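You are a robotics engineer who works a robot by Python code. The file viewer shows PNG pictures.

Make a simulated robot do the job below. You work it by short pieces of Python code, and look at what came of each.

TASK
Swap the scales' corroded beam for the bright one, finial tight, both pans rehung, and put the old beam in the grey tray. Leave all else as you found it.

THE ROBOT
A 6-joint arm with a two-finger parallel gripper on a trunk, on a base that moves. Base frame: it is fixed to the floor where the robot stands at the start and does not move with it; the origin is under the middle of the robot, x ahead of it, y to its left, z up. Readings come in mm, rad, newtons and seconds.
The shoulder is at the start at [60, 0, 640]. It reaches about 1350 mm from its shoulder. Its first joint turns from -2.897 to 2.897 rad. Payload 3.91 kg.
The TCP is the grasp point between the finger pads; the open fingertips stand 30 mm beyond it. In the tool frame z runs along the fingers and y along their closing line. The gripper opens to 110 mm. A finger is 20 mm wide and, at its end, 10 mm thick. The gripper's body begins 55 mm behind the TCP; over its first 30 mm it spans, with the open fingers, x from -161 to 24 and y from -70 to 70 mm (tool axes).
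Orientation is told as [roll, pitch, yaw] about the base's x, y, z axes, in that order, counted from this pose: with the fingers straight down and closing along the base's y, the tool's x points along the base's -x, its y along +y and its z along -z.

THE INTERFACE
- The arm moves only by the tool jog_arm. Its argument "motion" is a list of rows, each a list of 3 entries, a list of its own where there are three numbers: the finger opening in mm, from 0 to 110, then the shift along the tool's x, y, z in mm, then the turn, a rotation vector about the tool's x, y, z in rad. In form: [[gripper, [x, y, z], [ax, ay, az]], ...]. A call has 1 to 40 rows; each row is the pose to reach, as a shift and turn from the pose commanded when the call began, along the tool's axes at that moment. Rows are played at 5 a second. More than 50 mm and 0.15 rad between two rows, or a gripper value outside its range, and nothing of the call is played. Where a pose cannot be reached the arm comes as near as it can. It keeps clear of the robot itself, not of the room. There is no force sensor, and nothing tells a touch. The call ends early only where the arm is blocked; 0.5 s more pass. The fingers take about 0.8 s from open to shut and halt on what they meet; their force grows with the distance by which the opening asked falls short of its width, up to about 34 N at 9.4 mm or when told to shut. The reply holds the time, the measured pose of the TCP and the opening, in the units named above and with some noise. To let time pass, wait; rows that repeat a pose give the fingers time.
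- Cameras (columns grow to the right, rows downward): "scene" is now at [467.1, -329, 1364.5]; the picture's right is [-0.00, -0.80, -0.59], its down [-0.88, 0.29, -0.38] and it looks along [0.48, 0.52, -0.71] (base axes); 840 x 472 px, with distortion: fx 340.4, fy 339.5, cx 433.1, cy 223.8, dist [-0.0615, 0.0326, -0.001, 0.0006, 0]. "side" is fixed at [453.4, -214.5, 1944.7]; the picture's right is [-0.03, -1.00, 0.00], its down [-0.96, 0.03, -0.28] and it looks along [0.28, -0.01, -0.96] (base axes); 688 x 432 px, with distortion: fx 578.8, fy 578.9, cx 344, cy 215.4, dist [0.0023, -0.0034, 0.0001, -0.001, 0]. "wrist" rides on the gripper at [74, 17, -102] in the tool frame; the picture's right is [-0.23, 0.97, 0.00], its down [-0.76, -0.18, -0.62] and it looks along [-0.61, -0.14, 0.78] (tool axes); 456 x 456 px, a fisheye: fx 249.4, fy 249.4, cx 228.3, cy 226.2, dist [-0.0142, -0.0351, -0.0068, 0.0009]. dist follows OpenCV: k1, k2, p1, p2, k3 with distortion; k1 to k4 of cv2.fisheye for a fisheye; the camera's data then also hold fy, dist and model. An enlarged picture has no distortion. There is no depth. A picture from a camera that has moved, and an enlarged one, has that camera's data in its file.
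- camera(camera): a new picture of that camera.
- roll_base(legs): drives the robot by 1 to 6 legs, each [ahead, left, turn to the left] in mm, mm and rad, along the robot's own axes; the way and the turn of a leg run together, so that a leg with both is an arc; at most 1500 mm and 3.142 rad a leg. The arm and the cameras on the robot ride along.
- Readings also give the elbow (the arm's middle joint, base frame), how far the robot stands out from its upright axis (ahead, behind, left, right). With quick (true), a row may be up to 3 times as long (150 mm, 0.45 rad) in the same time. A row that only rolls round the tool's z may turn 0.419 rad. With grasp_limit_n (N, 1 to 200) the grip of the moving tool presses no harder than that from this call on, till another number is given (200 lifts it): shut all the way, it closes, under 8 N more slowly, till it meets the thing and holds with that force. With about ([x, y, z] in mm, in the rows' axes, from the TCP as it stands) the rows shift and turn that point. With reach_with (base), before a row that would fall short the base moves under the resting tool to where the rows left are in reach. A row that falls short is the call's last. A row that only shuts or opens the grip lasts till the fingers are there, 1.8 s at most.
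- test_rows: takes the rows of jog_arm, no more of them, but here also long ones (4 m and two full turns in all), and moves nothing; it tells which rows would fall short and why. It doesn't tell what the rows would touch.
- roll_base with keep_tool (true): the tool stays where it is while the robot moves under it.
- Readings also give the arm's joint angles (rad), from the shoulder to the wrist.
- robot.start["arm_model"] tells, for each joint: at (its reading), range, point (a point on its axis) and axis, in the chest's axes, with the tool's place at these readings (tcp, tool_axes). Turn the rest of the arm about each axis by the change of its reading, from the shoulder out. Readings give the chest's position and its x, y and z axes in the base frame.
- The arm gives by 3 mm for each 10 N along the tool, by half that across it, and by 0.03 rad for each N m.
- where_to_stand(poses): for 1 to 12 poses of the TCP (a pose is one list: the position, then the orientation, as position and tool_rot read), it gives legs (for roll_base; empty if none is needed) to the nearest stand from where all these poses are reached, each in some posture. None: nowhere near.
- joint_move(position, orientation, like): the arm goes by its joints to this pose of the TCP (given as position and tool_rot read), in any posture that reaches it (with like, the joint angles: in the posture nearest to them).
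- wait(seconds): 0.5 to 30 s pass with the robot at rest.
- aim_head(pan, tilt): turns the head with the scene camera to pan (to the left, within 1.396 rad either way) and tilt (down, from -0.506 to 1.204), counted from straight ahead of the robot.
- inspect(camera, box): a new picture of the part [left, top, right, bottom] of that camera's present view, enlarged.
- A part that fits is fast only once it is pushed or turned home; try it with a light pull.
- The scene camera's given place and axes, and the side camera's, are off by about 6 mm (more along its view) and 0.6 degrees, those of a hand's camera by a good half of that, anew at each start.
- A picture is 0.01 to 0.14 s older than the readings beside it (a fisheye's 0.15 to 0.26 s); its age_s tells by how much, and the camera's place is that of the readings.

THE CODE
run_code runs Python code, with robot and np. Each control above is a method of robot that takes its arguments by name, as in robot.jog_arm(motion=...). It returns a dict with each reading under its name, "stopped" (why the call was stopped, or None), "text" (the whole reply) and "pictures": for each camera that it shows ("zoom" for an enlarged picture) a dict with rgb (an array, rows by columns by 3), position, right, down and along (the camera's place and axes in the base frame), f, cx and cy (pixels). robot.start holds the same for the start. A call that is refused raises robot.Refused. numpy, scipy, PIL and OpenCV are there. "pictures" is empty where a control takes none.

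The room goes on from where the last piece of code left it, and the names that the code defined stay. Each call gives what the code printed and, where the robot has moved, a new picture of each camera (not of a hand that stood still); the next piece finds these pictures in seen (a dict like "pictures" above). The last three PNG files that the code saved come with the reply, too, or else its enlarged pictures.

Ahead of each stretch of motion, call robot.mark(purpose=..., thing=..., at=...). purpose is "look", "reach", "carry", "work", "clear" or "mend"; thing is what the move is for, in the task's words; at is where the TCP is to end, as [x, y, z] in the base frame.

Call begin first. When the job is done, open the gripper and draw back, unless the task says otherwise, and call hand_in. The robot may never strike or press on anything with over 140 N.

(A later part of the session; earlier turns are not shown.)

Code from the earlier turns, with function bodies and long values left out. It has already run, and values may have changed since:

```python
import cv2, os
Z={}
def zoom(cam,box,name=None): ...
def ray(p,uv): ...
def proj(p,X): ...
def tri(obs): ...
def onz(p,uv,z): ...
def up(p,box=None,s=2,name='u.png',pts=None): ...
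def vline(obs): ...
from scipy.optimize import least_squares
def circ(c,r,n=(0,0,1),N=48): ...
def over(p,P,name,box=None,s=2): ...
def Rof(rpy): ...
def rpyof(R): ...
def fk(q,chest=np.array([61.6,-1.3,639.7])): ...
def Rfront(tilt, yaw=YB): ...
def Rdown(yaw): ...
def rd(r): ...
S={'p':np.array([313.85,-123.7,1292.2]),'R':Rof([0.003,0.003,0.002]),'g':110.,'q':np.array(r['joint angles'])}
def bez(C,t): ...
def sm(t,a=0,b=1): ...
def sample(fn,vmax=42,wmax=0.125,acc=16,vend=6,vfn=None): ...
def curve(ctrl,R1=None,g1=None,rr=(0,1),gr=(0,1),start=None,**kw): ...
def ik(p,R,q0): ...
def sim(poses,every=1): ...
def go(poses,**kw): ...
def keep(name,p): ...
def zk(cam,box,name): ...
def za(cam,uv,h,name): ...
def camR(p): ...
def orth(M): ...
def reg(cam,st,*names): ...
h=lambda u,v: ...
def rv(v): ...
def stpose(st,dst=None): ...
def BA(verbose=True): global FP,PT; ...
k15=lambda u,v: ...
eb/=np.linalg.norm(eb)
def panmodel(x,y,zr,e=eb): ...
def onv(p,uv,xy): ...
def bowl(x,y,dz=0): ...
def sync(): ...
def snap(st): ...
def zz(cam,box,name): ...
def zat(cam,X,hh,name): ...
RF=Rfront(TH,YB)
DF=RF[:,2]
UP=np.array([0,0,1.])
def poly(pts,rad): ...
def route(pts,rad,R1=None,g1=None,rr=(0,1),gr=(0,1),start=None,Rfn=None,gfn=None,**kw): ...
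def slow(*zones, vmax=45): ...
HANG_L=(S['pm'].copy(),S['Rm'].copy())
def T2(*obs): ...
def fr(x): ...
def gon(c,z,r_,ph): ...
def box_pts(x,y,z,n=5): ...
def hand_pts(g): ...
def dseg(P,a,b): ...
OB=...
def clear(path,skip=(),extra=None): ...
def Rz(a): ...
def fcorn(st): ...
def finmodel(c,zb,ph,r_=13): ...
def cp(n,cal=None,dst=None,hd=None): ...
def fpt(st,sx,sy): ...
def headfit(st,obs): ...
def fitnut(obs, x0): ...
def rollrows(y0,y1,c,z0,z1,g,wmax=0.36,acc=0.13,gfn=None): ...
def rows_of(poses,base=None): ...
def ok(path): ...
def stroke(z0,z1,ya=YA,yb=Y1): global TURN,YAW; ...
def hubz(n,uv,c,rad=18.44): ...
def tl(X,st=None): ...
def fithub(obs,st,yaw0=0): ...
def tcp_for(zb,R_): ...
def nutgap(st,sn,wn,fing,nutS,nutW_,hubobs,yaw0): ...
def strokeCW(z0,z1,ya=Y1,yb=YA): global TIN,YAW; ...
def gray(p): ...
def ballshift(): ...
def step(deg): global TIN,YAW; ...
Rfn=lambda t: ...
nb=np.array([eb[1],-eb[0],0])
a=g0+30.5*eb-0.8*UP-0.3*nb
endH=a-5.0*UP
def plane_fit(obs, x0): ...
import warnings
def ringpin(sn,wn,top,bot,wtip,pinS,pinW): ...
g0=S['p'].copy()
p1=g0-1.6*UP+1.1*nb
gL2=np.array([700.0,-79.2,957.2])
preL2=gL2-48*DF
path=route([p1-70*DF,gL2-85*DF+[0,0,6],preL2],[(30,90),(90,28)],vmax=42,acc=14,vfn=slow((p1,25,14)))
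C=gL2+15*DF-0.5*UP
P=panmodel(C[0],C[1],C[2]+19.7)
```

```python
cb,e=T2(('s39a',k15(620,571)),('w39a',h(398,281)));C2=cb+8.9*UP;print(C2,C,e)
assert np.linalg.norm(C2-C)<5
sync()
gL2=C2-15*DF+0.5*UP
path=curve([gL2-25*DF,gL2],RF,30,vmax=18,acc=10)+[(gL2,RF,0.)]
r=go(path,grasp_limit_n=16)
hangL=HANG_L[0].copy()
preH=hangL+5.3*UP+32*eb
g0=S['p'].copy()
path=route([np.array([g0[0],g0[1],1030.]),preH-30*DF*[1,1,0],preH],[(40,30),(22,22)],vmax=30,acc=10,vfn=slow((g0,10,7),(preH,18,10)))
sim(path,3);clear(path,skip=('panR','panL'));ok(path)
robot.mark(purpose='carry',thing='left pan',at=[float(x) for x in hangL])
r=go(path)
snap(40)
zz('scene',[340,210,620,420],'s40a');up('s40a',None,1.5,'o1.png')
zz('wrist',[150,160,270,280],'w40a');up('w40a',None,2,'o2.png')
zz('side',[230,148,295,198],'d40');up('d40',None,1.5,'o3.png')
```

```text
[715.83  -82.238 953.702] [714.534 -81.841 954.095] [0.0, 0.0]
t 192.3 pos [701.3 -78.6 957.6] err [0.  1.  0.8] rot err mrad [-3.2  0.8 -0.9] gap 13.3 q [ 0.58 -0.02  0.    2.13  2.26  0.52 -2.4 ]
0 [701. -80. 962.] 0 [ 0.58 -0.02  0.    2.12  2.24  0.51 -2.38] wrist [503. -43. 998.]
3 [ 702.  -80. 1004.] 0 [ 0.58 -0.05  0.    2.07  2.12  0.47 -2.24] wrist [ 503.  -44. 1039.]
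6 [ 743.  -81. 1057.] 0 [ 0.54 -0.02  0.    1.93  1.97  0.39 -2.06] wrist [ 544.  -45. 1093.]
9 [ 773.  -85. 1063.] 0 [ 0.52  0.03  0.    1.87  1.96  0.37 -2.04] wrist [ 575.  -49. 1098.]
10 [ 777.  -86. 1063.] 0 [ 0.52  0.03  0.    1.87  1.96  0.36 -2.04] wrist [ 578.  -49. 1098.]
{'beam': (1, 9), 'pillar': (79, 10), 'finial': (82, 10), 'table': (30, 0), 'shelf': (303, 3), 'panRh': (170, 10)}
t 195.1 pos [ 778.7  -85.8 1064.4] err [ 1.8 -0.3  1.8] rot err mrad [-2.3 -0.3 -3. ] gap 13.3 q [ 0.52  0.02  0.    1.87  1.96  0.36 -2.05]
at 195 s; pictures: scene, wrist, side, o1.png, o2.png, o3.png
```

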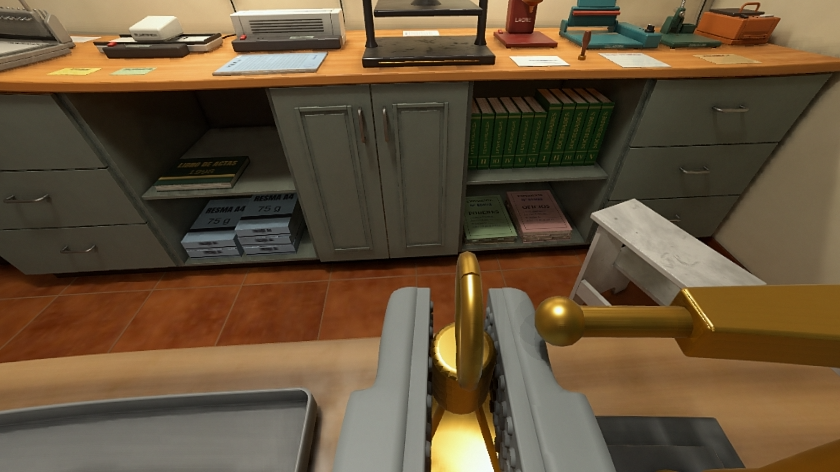

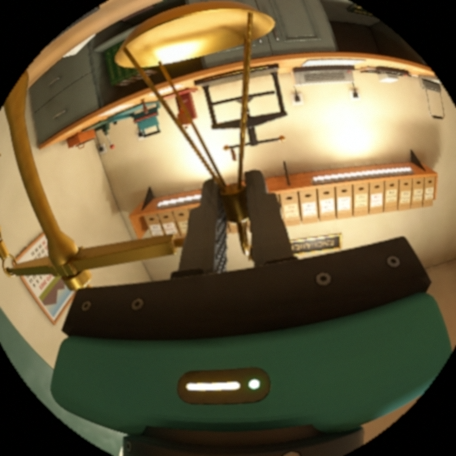

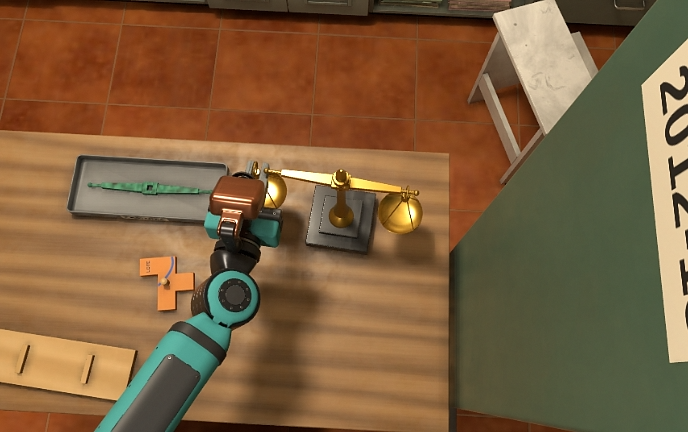

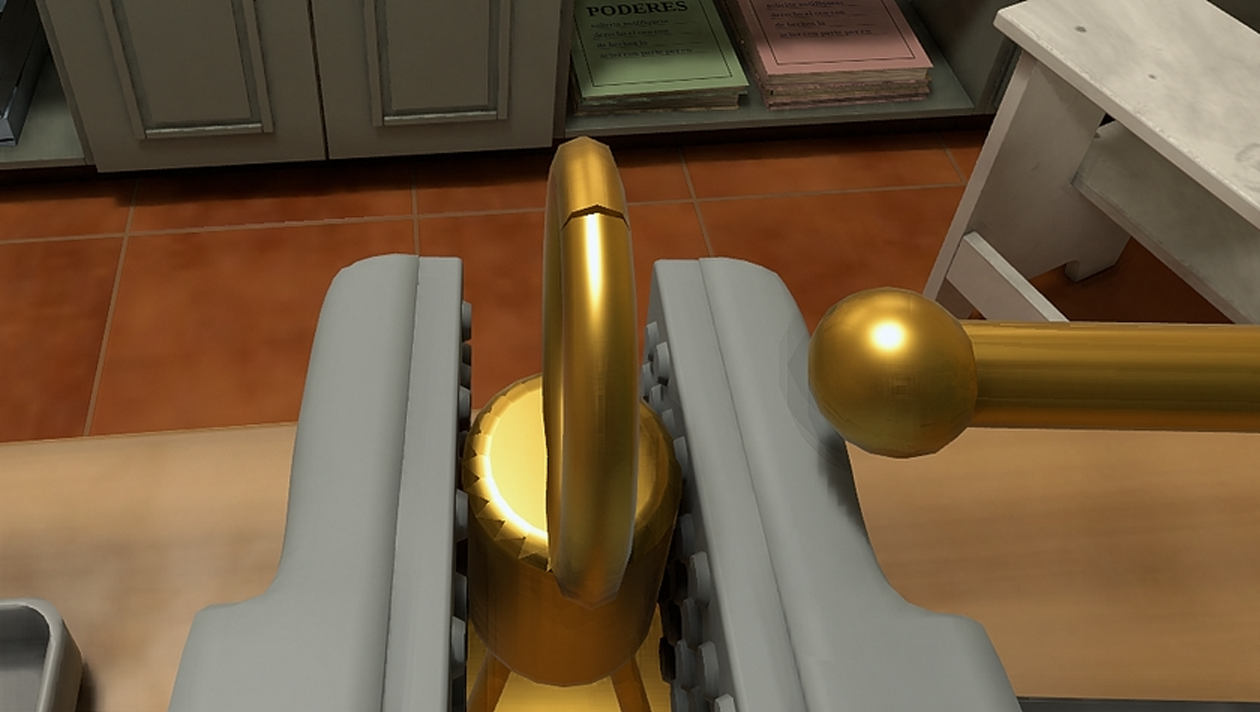

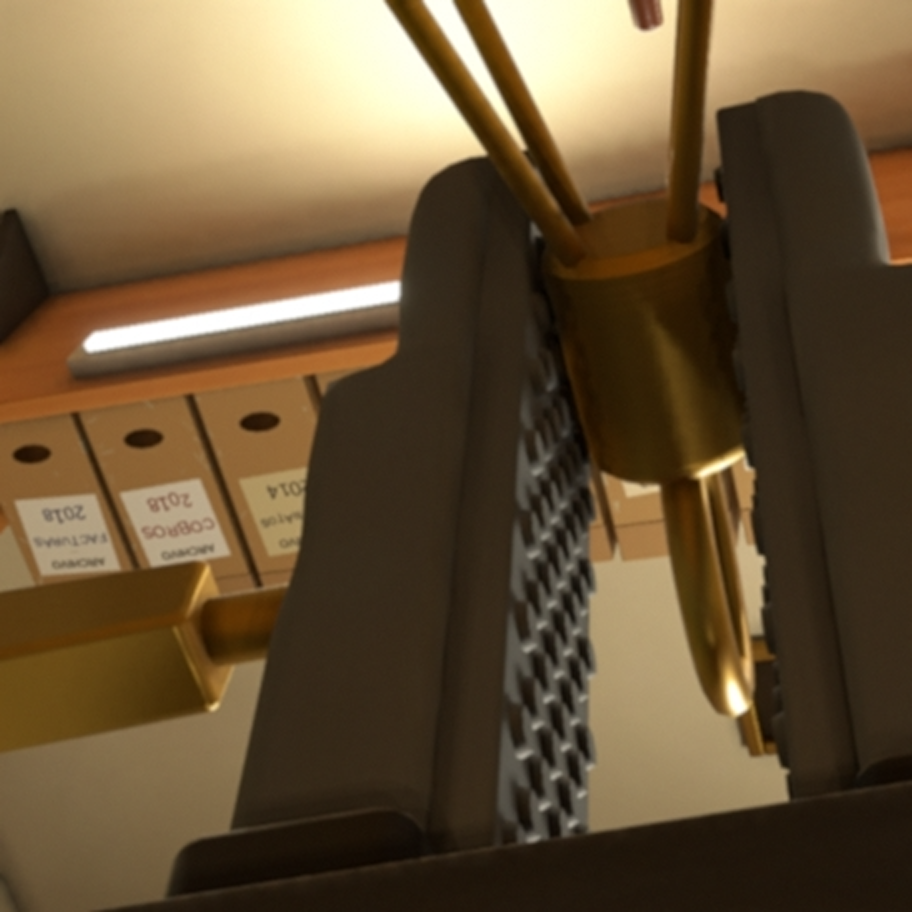

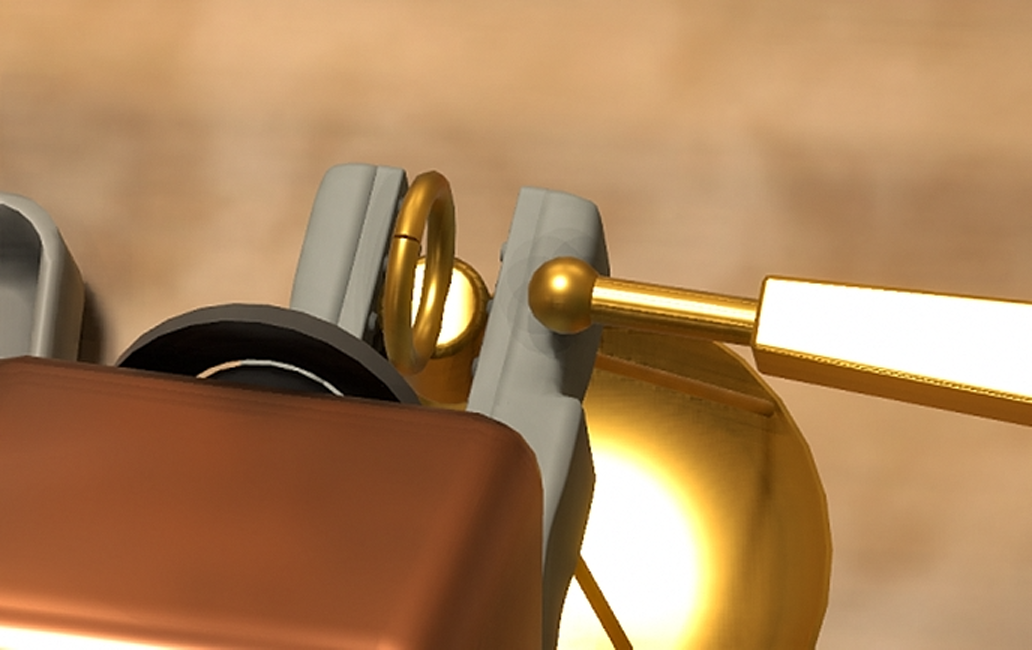

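```python
d=ringpin('s40a','w40a',(582,137),(590,606),(736,716),(1050,375),(245,626))
seam,e1=T2(('s40a',k15(597,208)),('d40',k15(404,237)));ball,e2=T2(('s40a',k15(893,372)),('d40',k15(564,295)))
dd=(seam-12.8*UP)-ball;print('along',dd@eb,'across',dd@nb,'up',dd[2])
assert np.linalg.norm(d)<4
g0=S['p'].copy()
al=g0-(d[0]-0.2)*nb-(d[1]+0.9)*UP
a=al-(dd@eb+14)*eb;endH=a-5.2*UP
path=route([al-4*eb,a,endH],[(2,2),(3,3)],vmax=9,acc=5,vfn=slow((endH,7,3)))
r=go(path)
snap(41)
zz('scene',[320,210,600,420],'s41a');up('s41a',None,1.5,'o1.png')
zz('wrist',[185,160,305,280],'w41a');up('w41a',None,2,'o2.png')
```

```text
ring-pin across, up [-0.04  1.14] [ 0.24 -0.24 -0.09] pin [ 794.9 1080.3]
along 17.768142884094292 across -0.9830591326472198 up 1.830734729146343
t 197.1 pos [ 772.5 -117.1 1056.5] err [ 1.  -0.3  1.1] rot err mrad [-2.  -2.4 -1.1] gap 13.3 q [ 0.57  0.05  0.    1.86  1.93  0.41 -2.03]
at 197 s; pictures: scene, wrist, side, o1.png, o2.png
```

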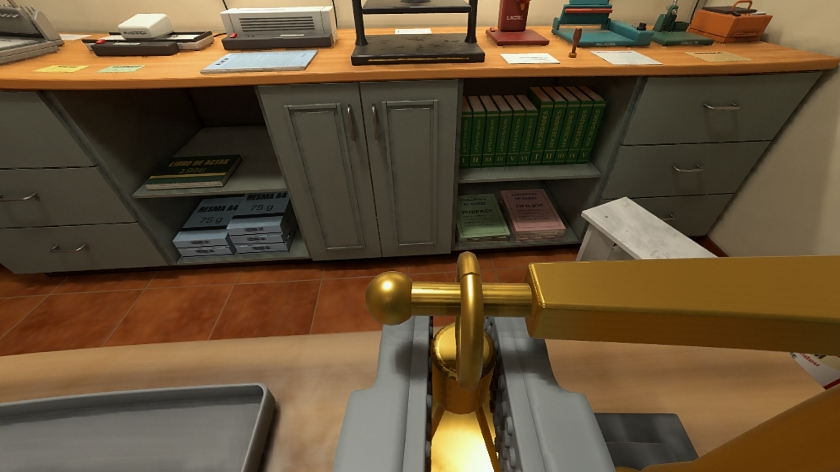

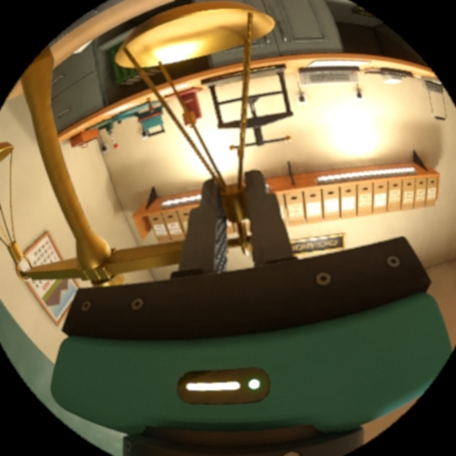

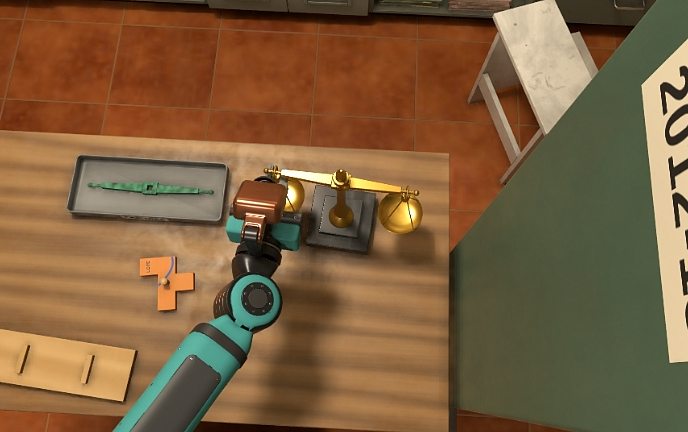

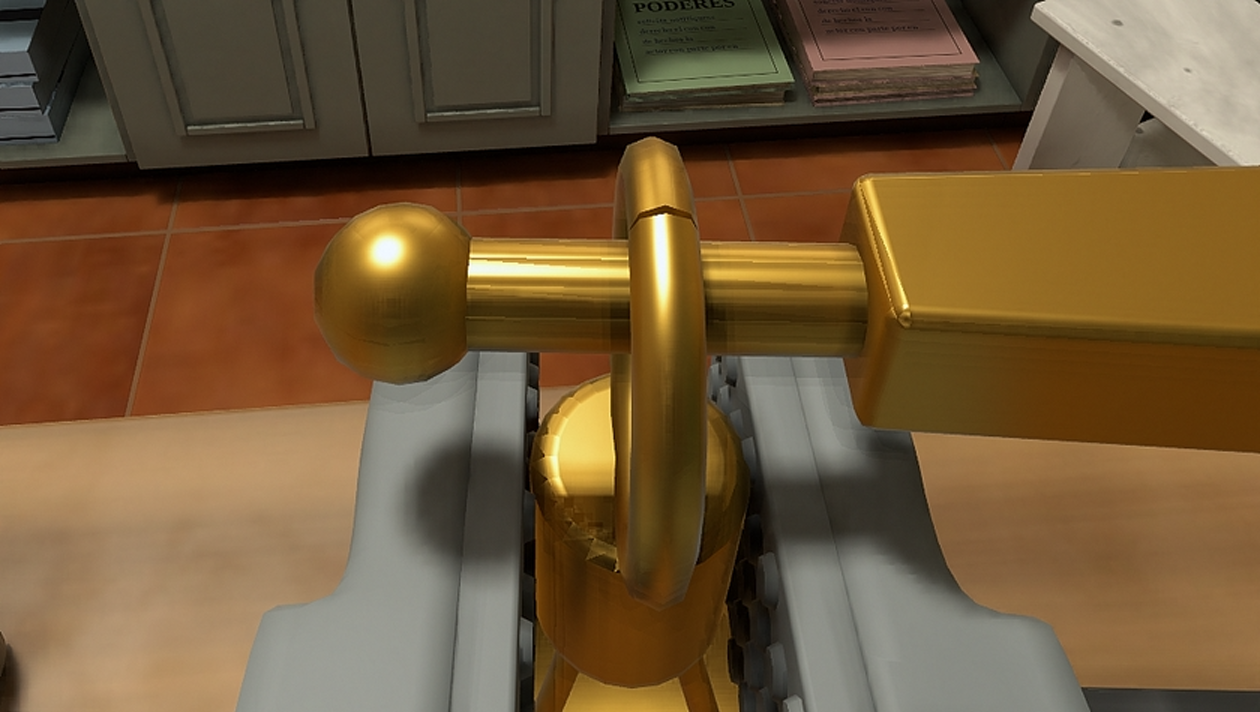

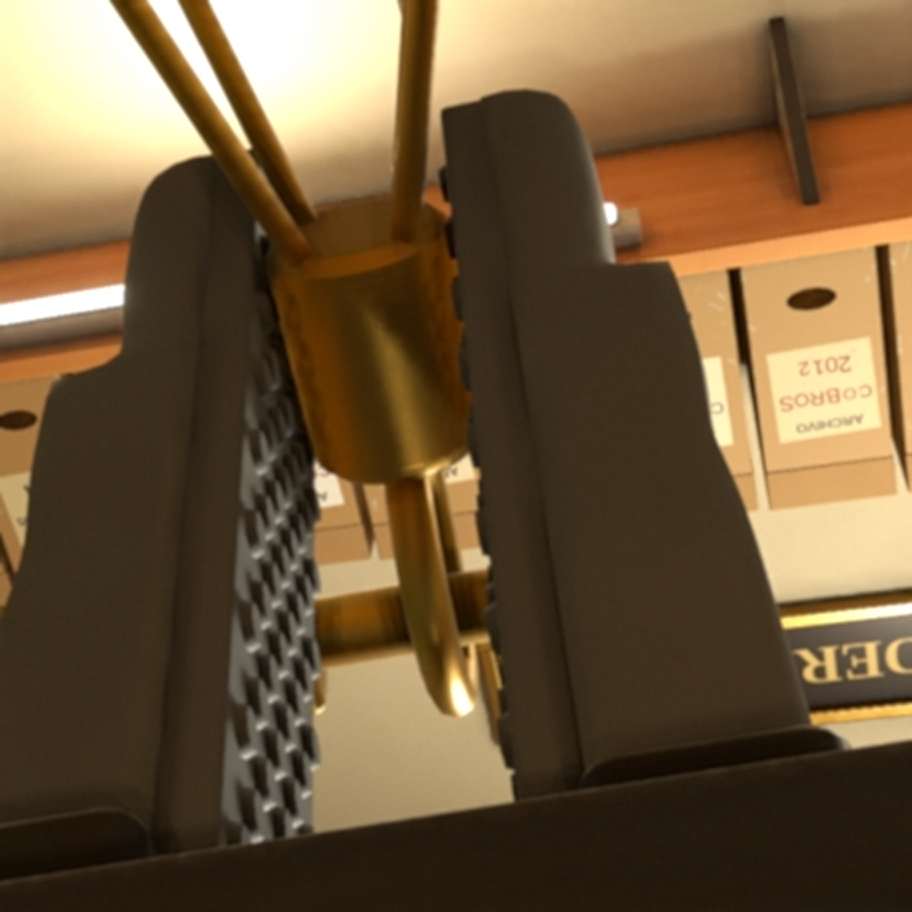

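```python
d=ringpin('s41a','w41a',(652,137),(660,610),(459,716),(665,297),(432,612))
g0=S['p'].copy();p1=g0-np.clip(d[1]+6.3,0,1.5)*UP-np.clip(d[0]-0.3,-1,1)*nb
r=go([(p1,RF,0.)])
endP=p1-190*DF+20*UP
robot.mark(purpose='clear',thing='left pan',at=[float(x) for x in endP])
r=go([(p1,RF,38.)])
path=route([p1-80*DF,endP],[(20,20)],RF,90,gr=(0.35,1),vmax=40,acc=14,vfn=slow((p1,25,14)))
clear(path,skip=('panR','panL'));ok(path)
r=go(path)
snap(42)
zz('scene',[340,20,840,300],'s42a');up('s42a',None,1.5,'o1.png')
zz('wrist',[70,50,280,260],'w42a');up('w42a',None,2,'o2.png')
zz('side',[250,145,435,261],'d42');up('d42',None,1.5,'o3.png')
```

```text
ring-pin across, up [-0.33 -5.29] [ 0.16 -0.16 -0.06] pin [ 794.6 1078.8]
t 197.5 pos [ 772.5 -117.  1056.2] err [ 0.4 -0.1  1.9] rot err mrad [-2.5 -2.3 -3.1] gap 13.3 q [ 0.57  0.05  0.    1.86  1.93  0.41 -2.03]
t 198.0 pos [ 772.3 -117.5 1055.4] err [ 0.2 -0.6  1.1] rot err mrad [-1.3 -1.5 -1.1] gap 38.3 q [ 0.57  0.05  0.    1.86  1.93  0.41 -2.04]
{'beam': (8, 0), 'pillar': (58, 0), 'finial': (58, 0), 'table': (124, 0), 'shelf': (273, 0), 'panRh': (144, 0)}
t 200.5 pos [ 589.2  -82.3 1107.4] err [1.2 1.2 0.1] rot err mrad [ 0.9  3.1 -2.3] gap 90.1 q [ 0.73 -0.25  0.    2.05  1.61  0.54 -1.73]
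at 201 s; pictures: scene, wrist, side, o1.png, o2.png, o3.png
```

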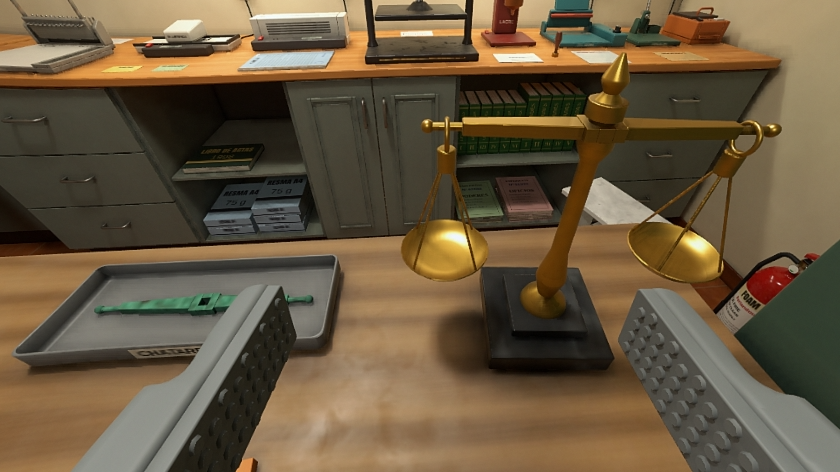

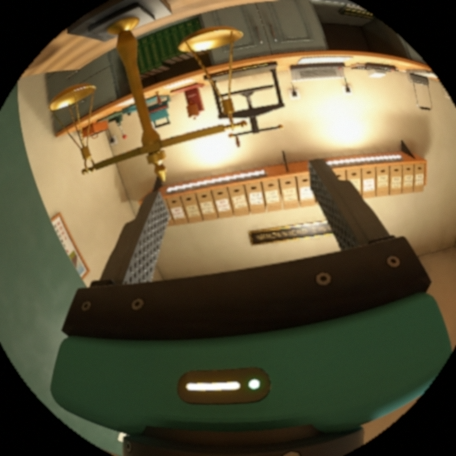

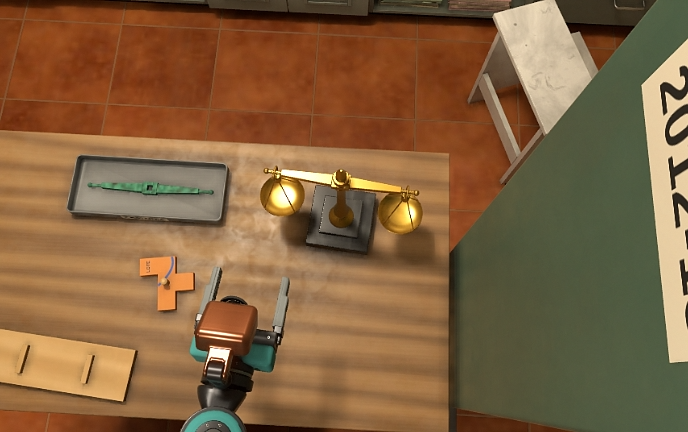

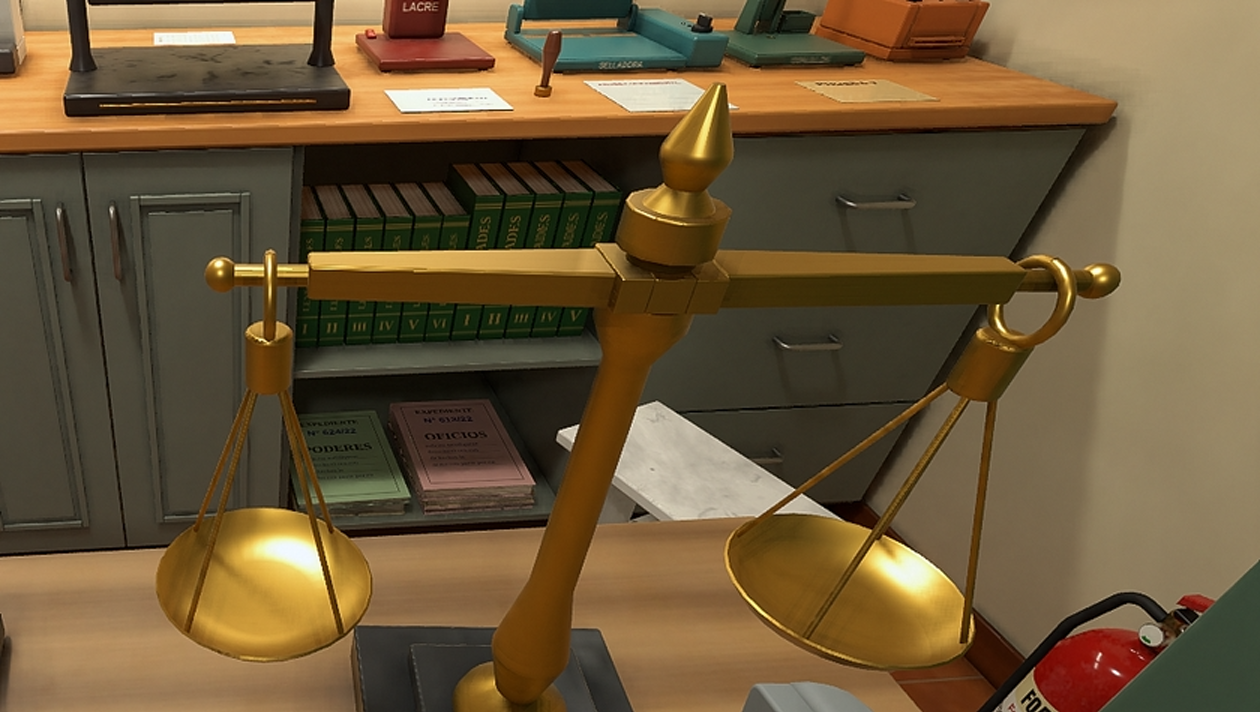

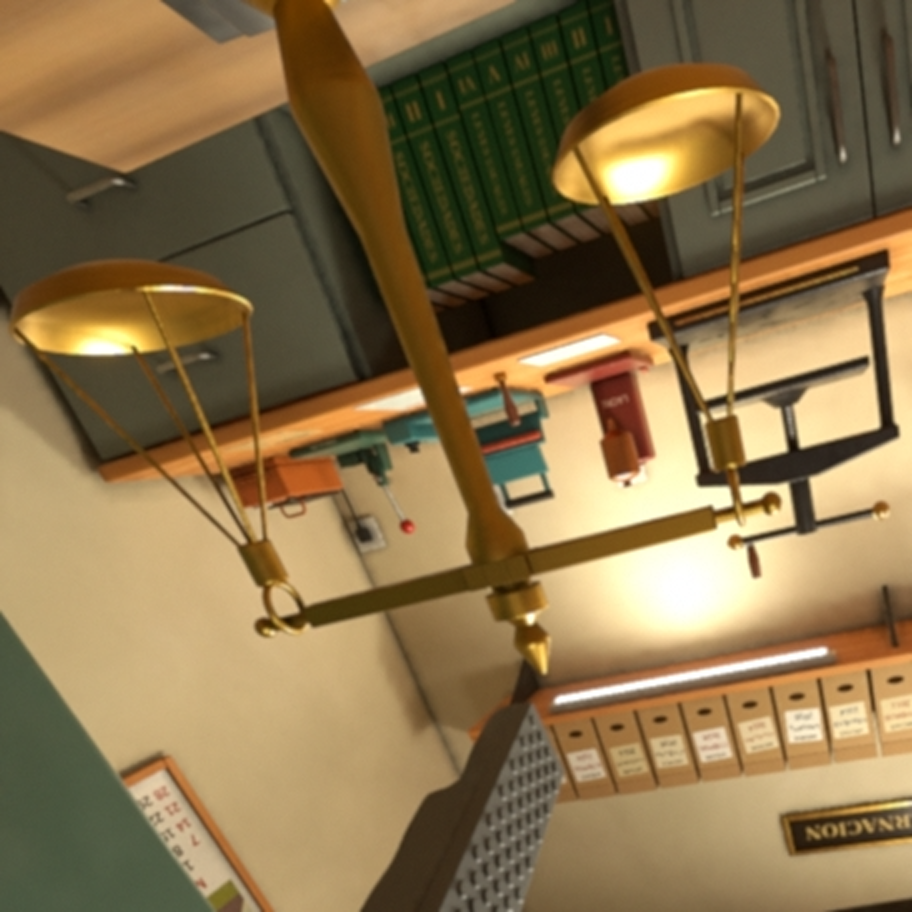

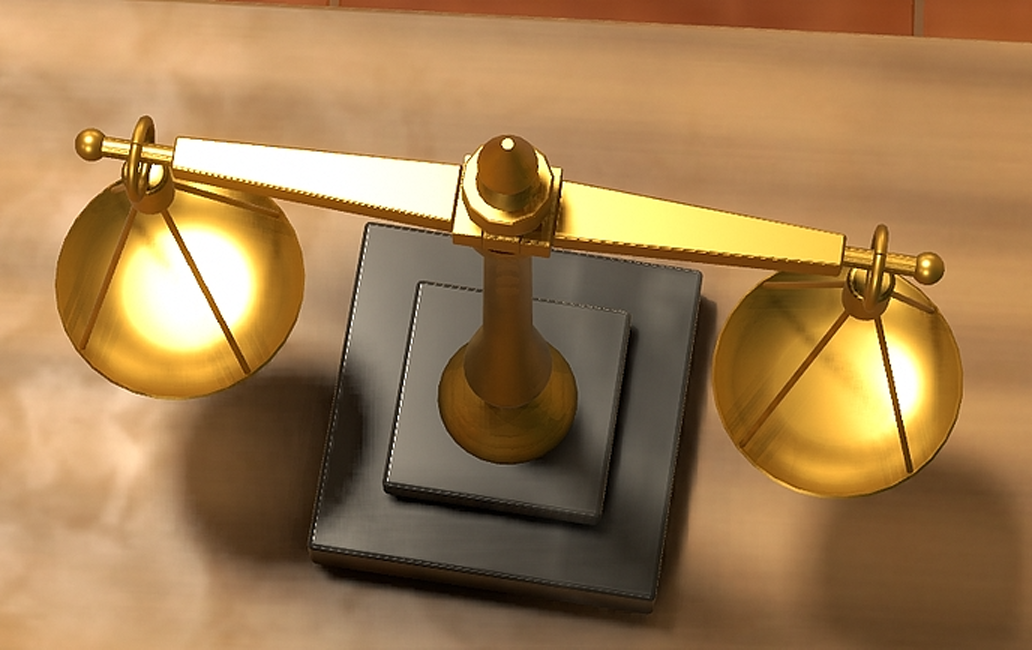

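```python
a=gray(Z['side0']);b=gray(robot.camera(camera='side')['pictures']['side'])
for name,(x0,y0,x1,y1) in {'tray corner':(200,155,235,185),'tray corner2':(62,195,90,222),'orange piece':(135,250,185,315),'board':(112,340,142,405),'scales base':(302,225,380,256),'left pan':(258,182,306,218),'right pan':(378,200,425,237)}.items():
    m=cv2.matchTemplate(b[y0-6:y1+6,x0-6:x1+6],a[y0:y1,x0:x1],cv2.TM_CCOEFF_NORMED);_,v,_,l=cv2.minMaxLoc(m);print(name,(l[0]-6,l[1]-6),round(v,2))
zoom('side',[55,140,245,235]);
```

```text
tray corner (0, 0) 0.99
tray corner2 (0, 0) 0.99
orange piece (0, 0) 1.0
board (0, 0) 0.94
scales base (0, 0) 0.98
left pan (0, 0) 0.99
right pan (0, 0) 1.0
at 201 s; pictures: 399_zoom.png
```

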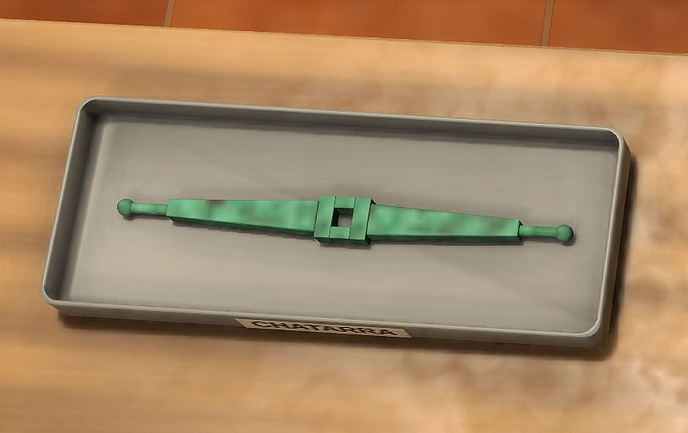

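Request:
hand_in()

```text
Handed in.
```

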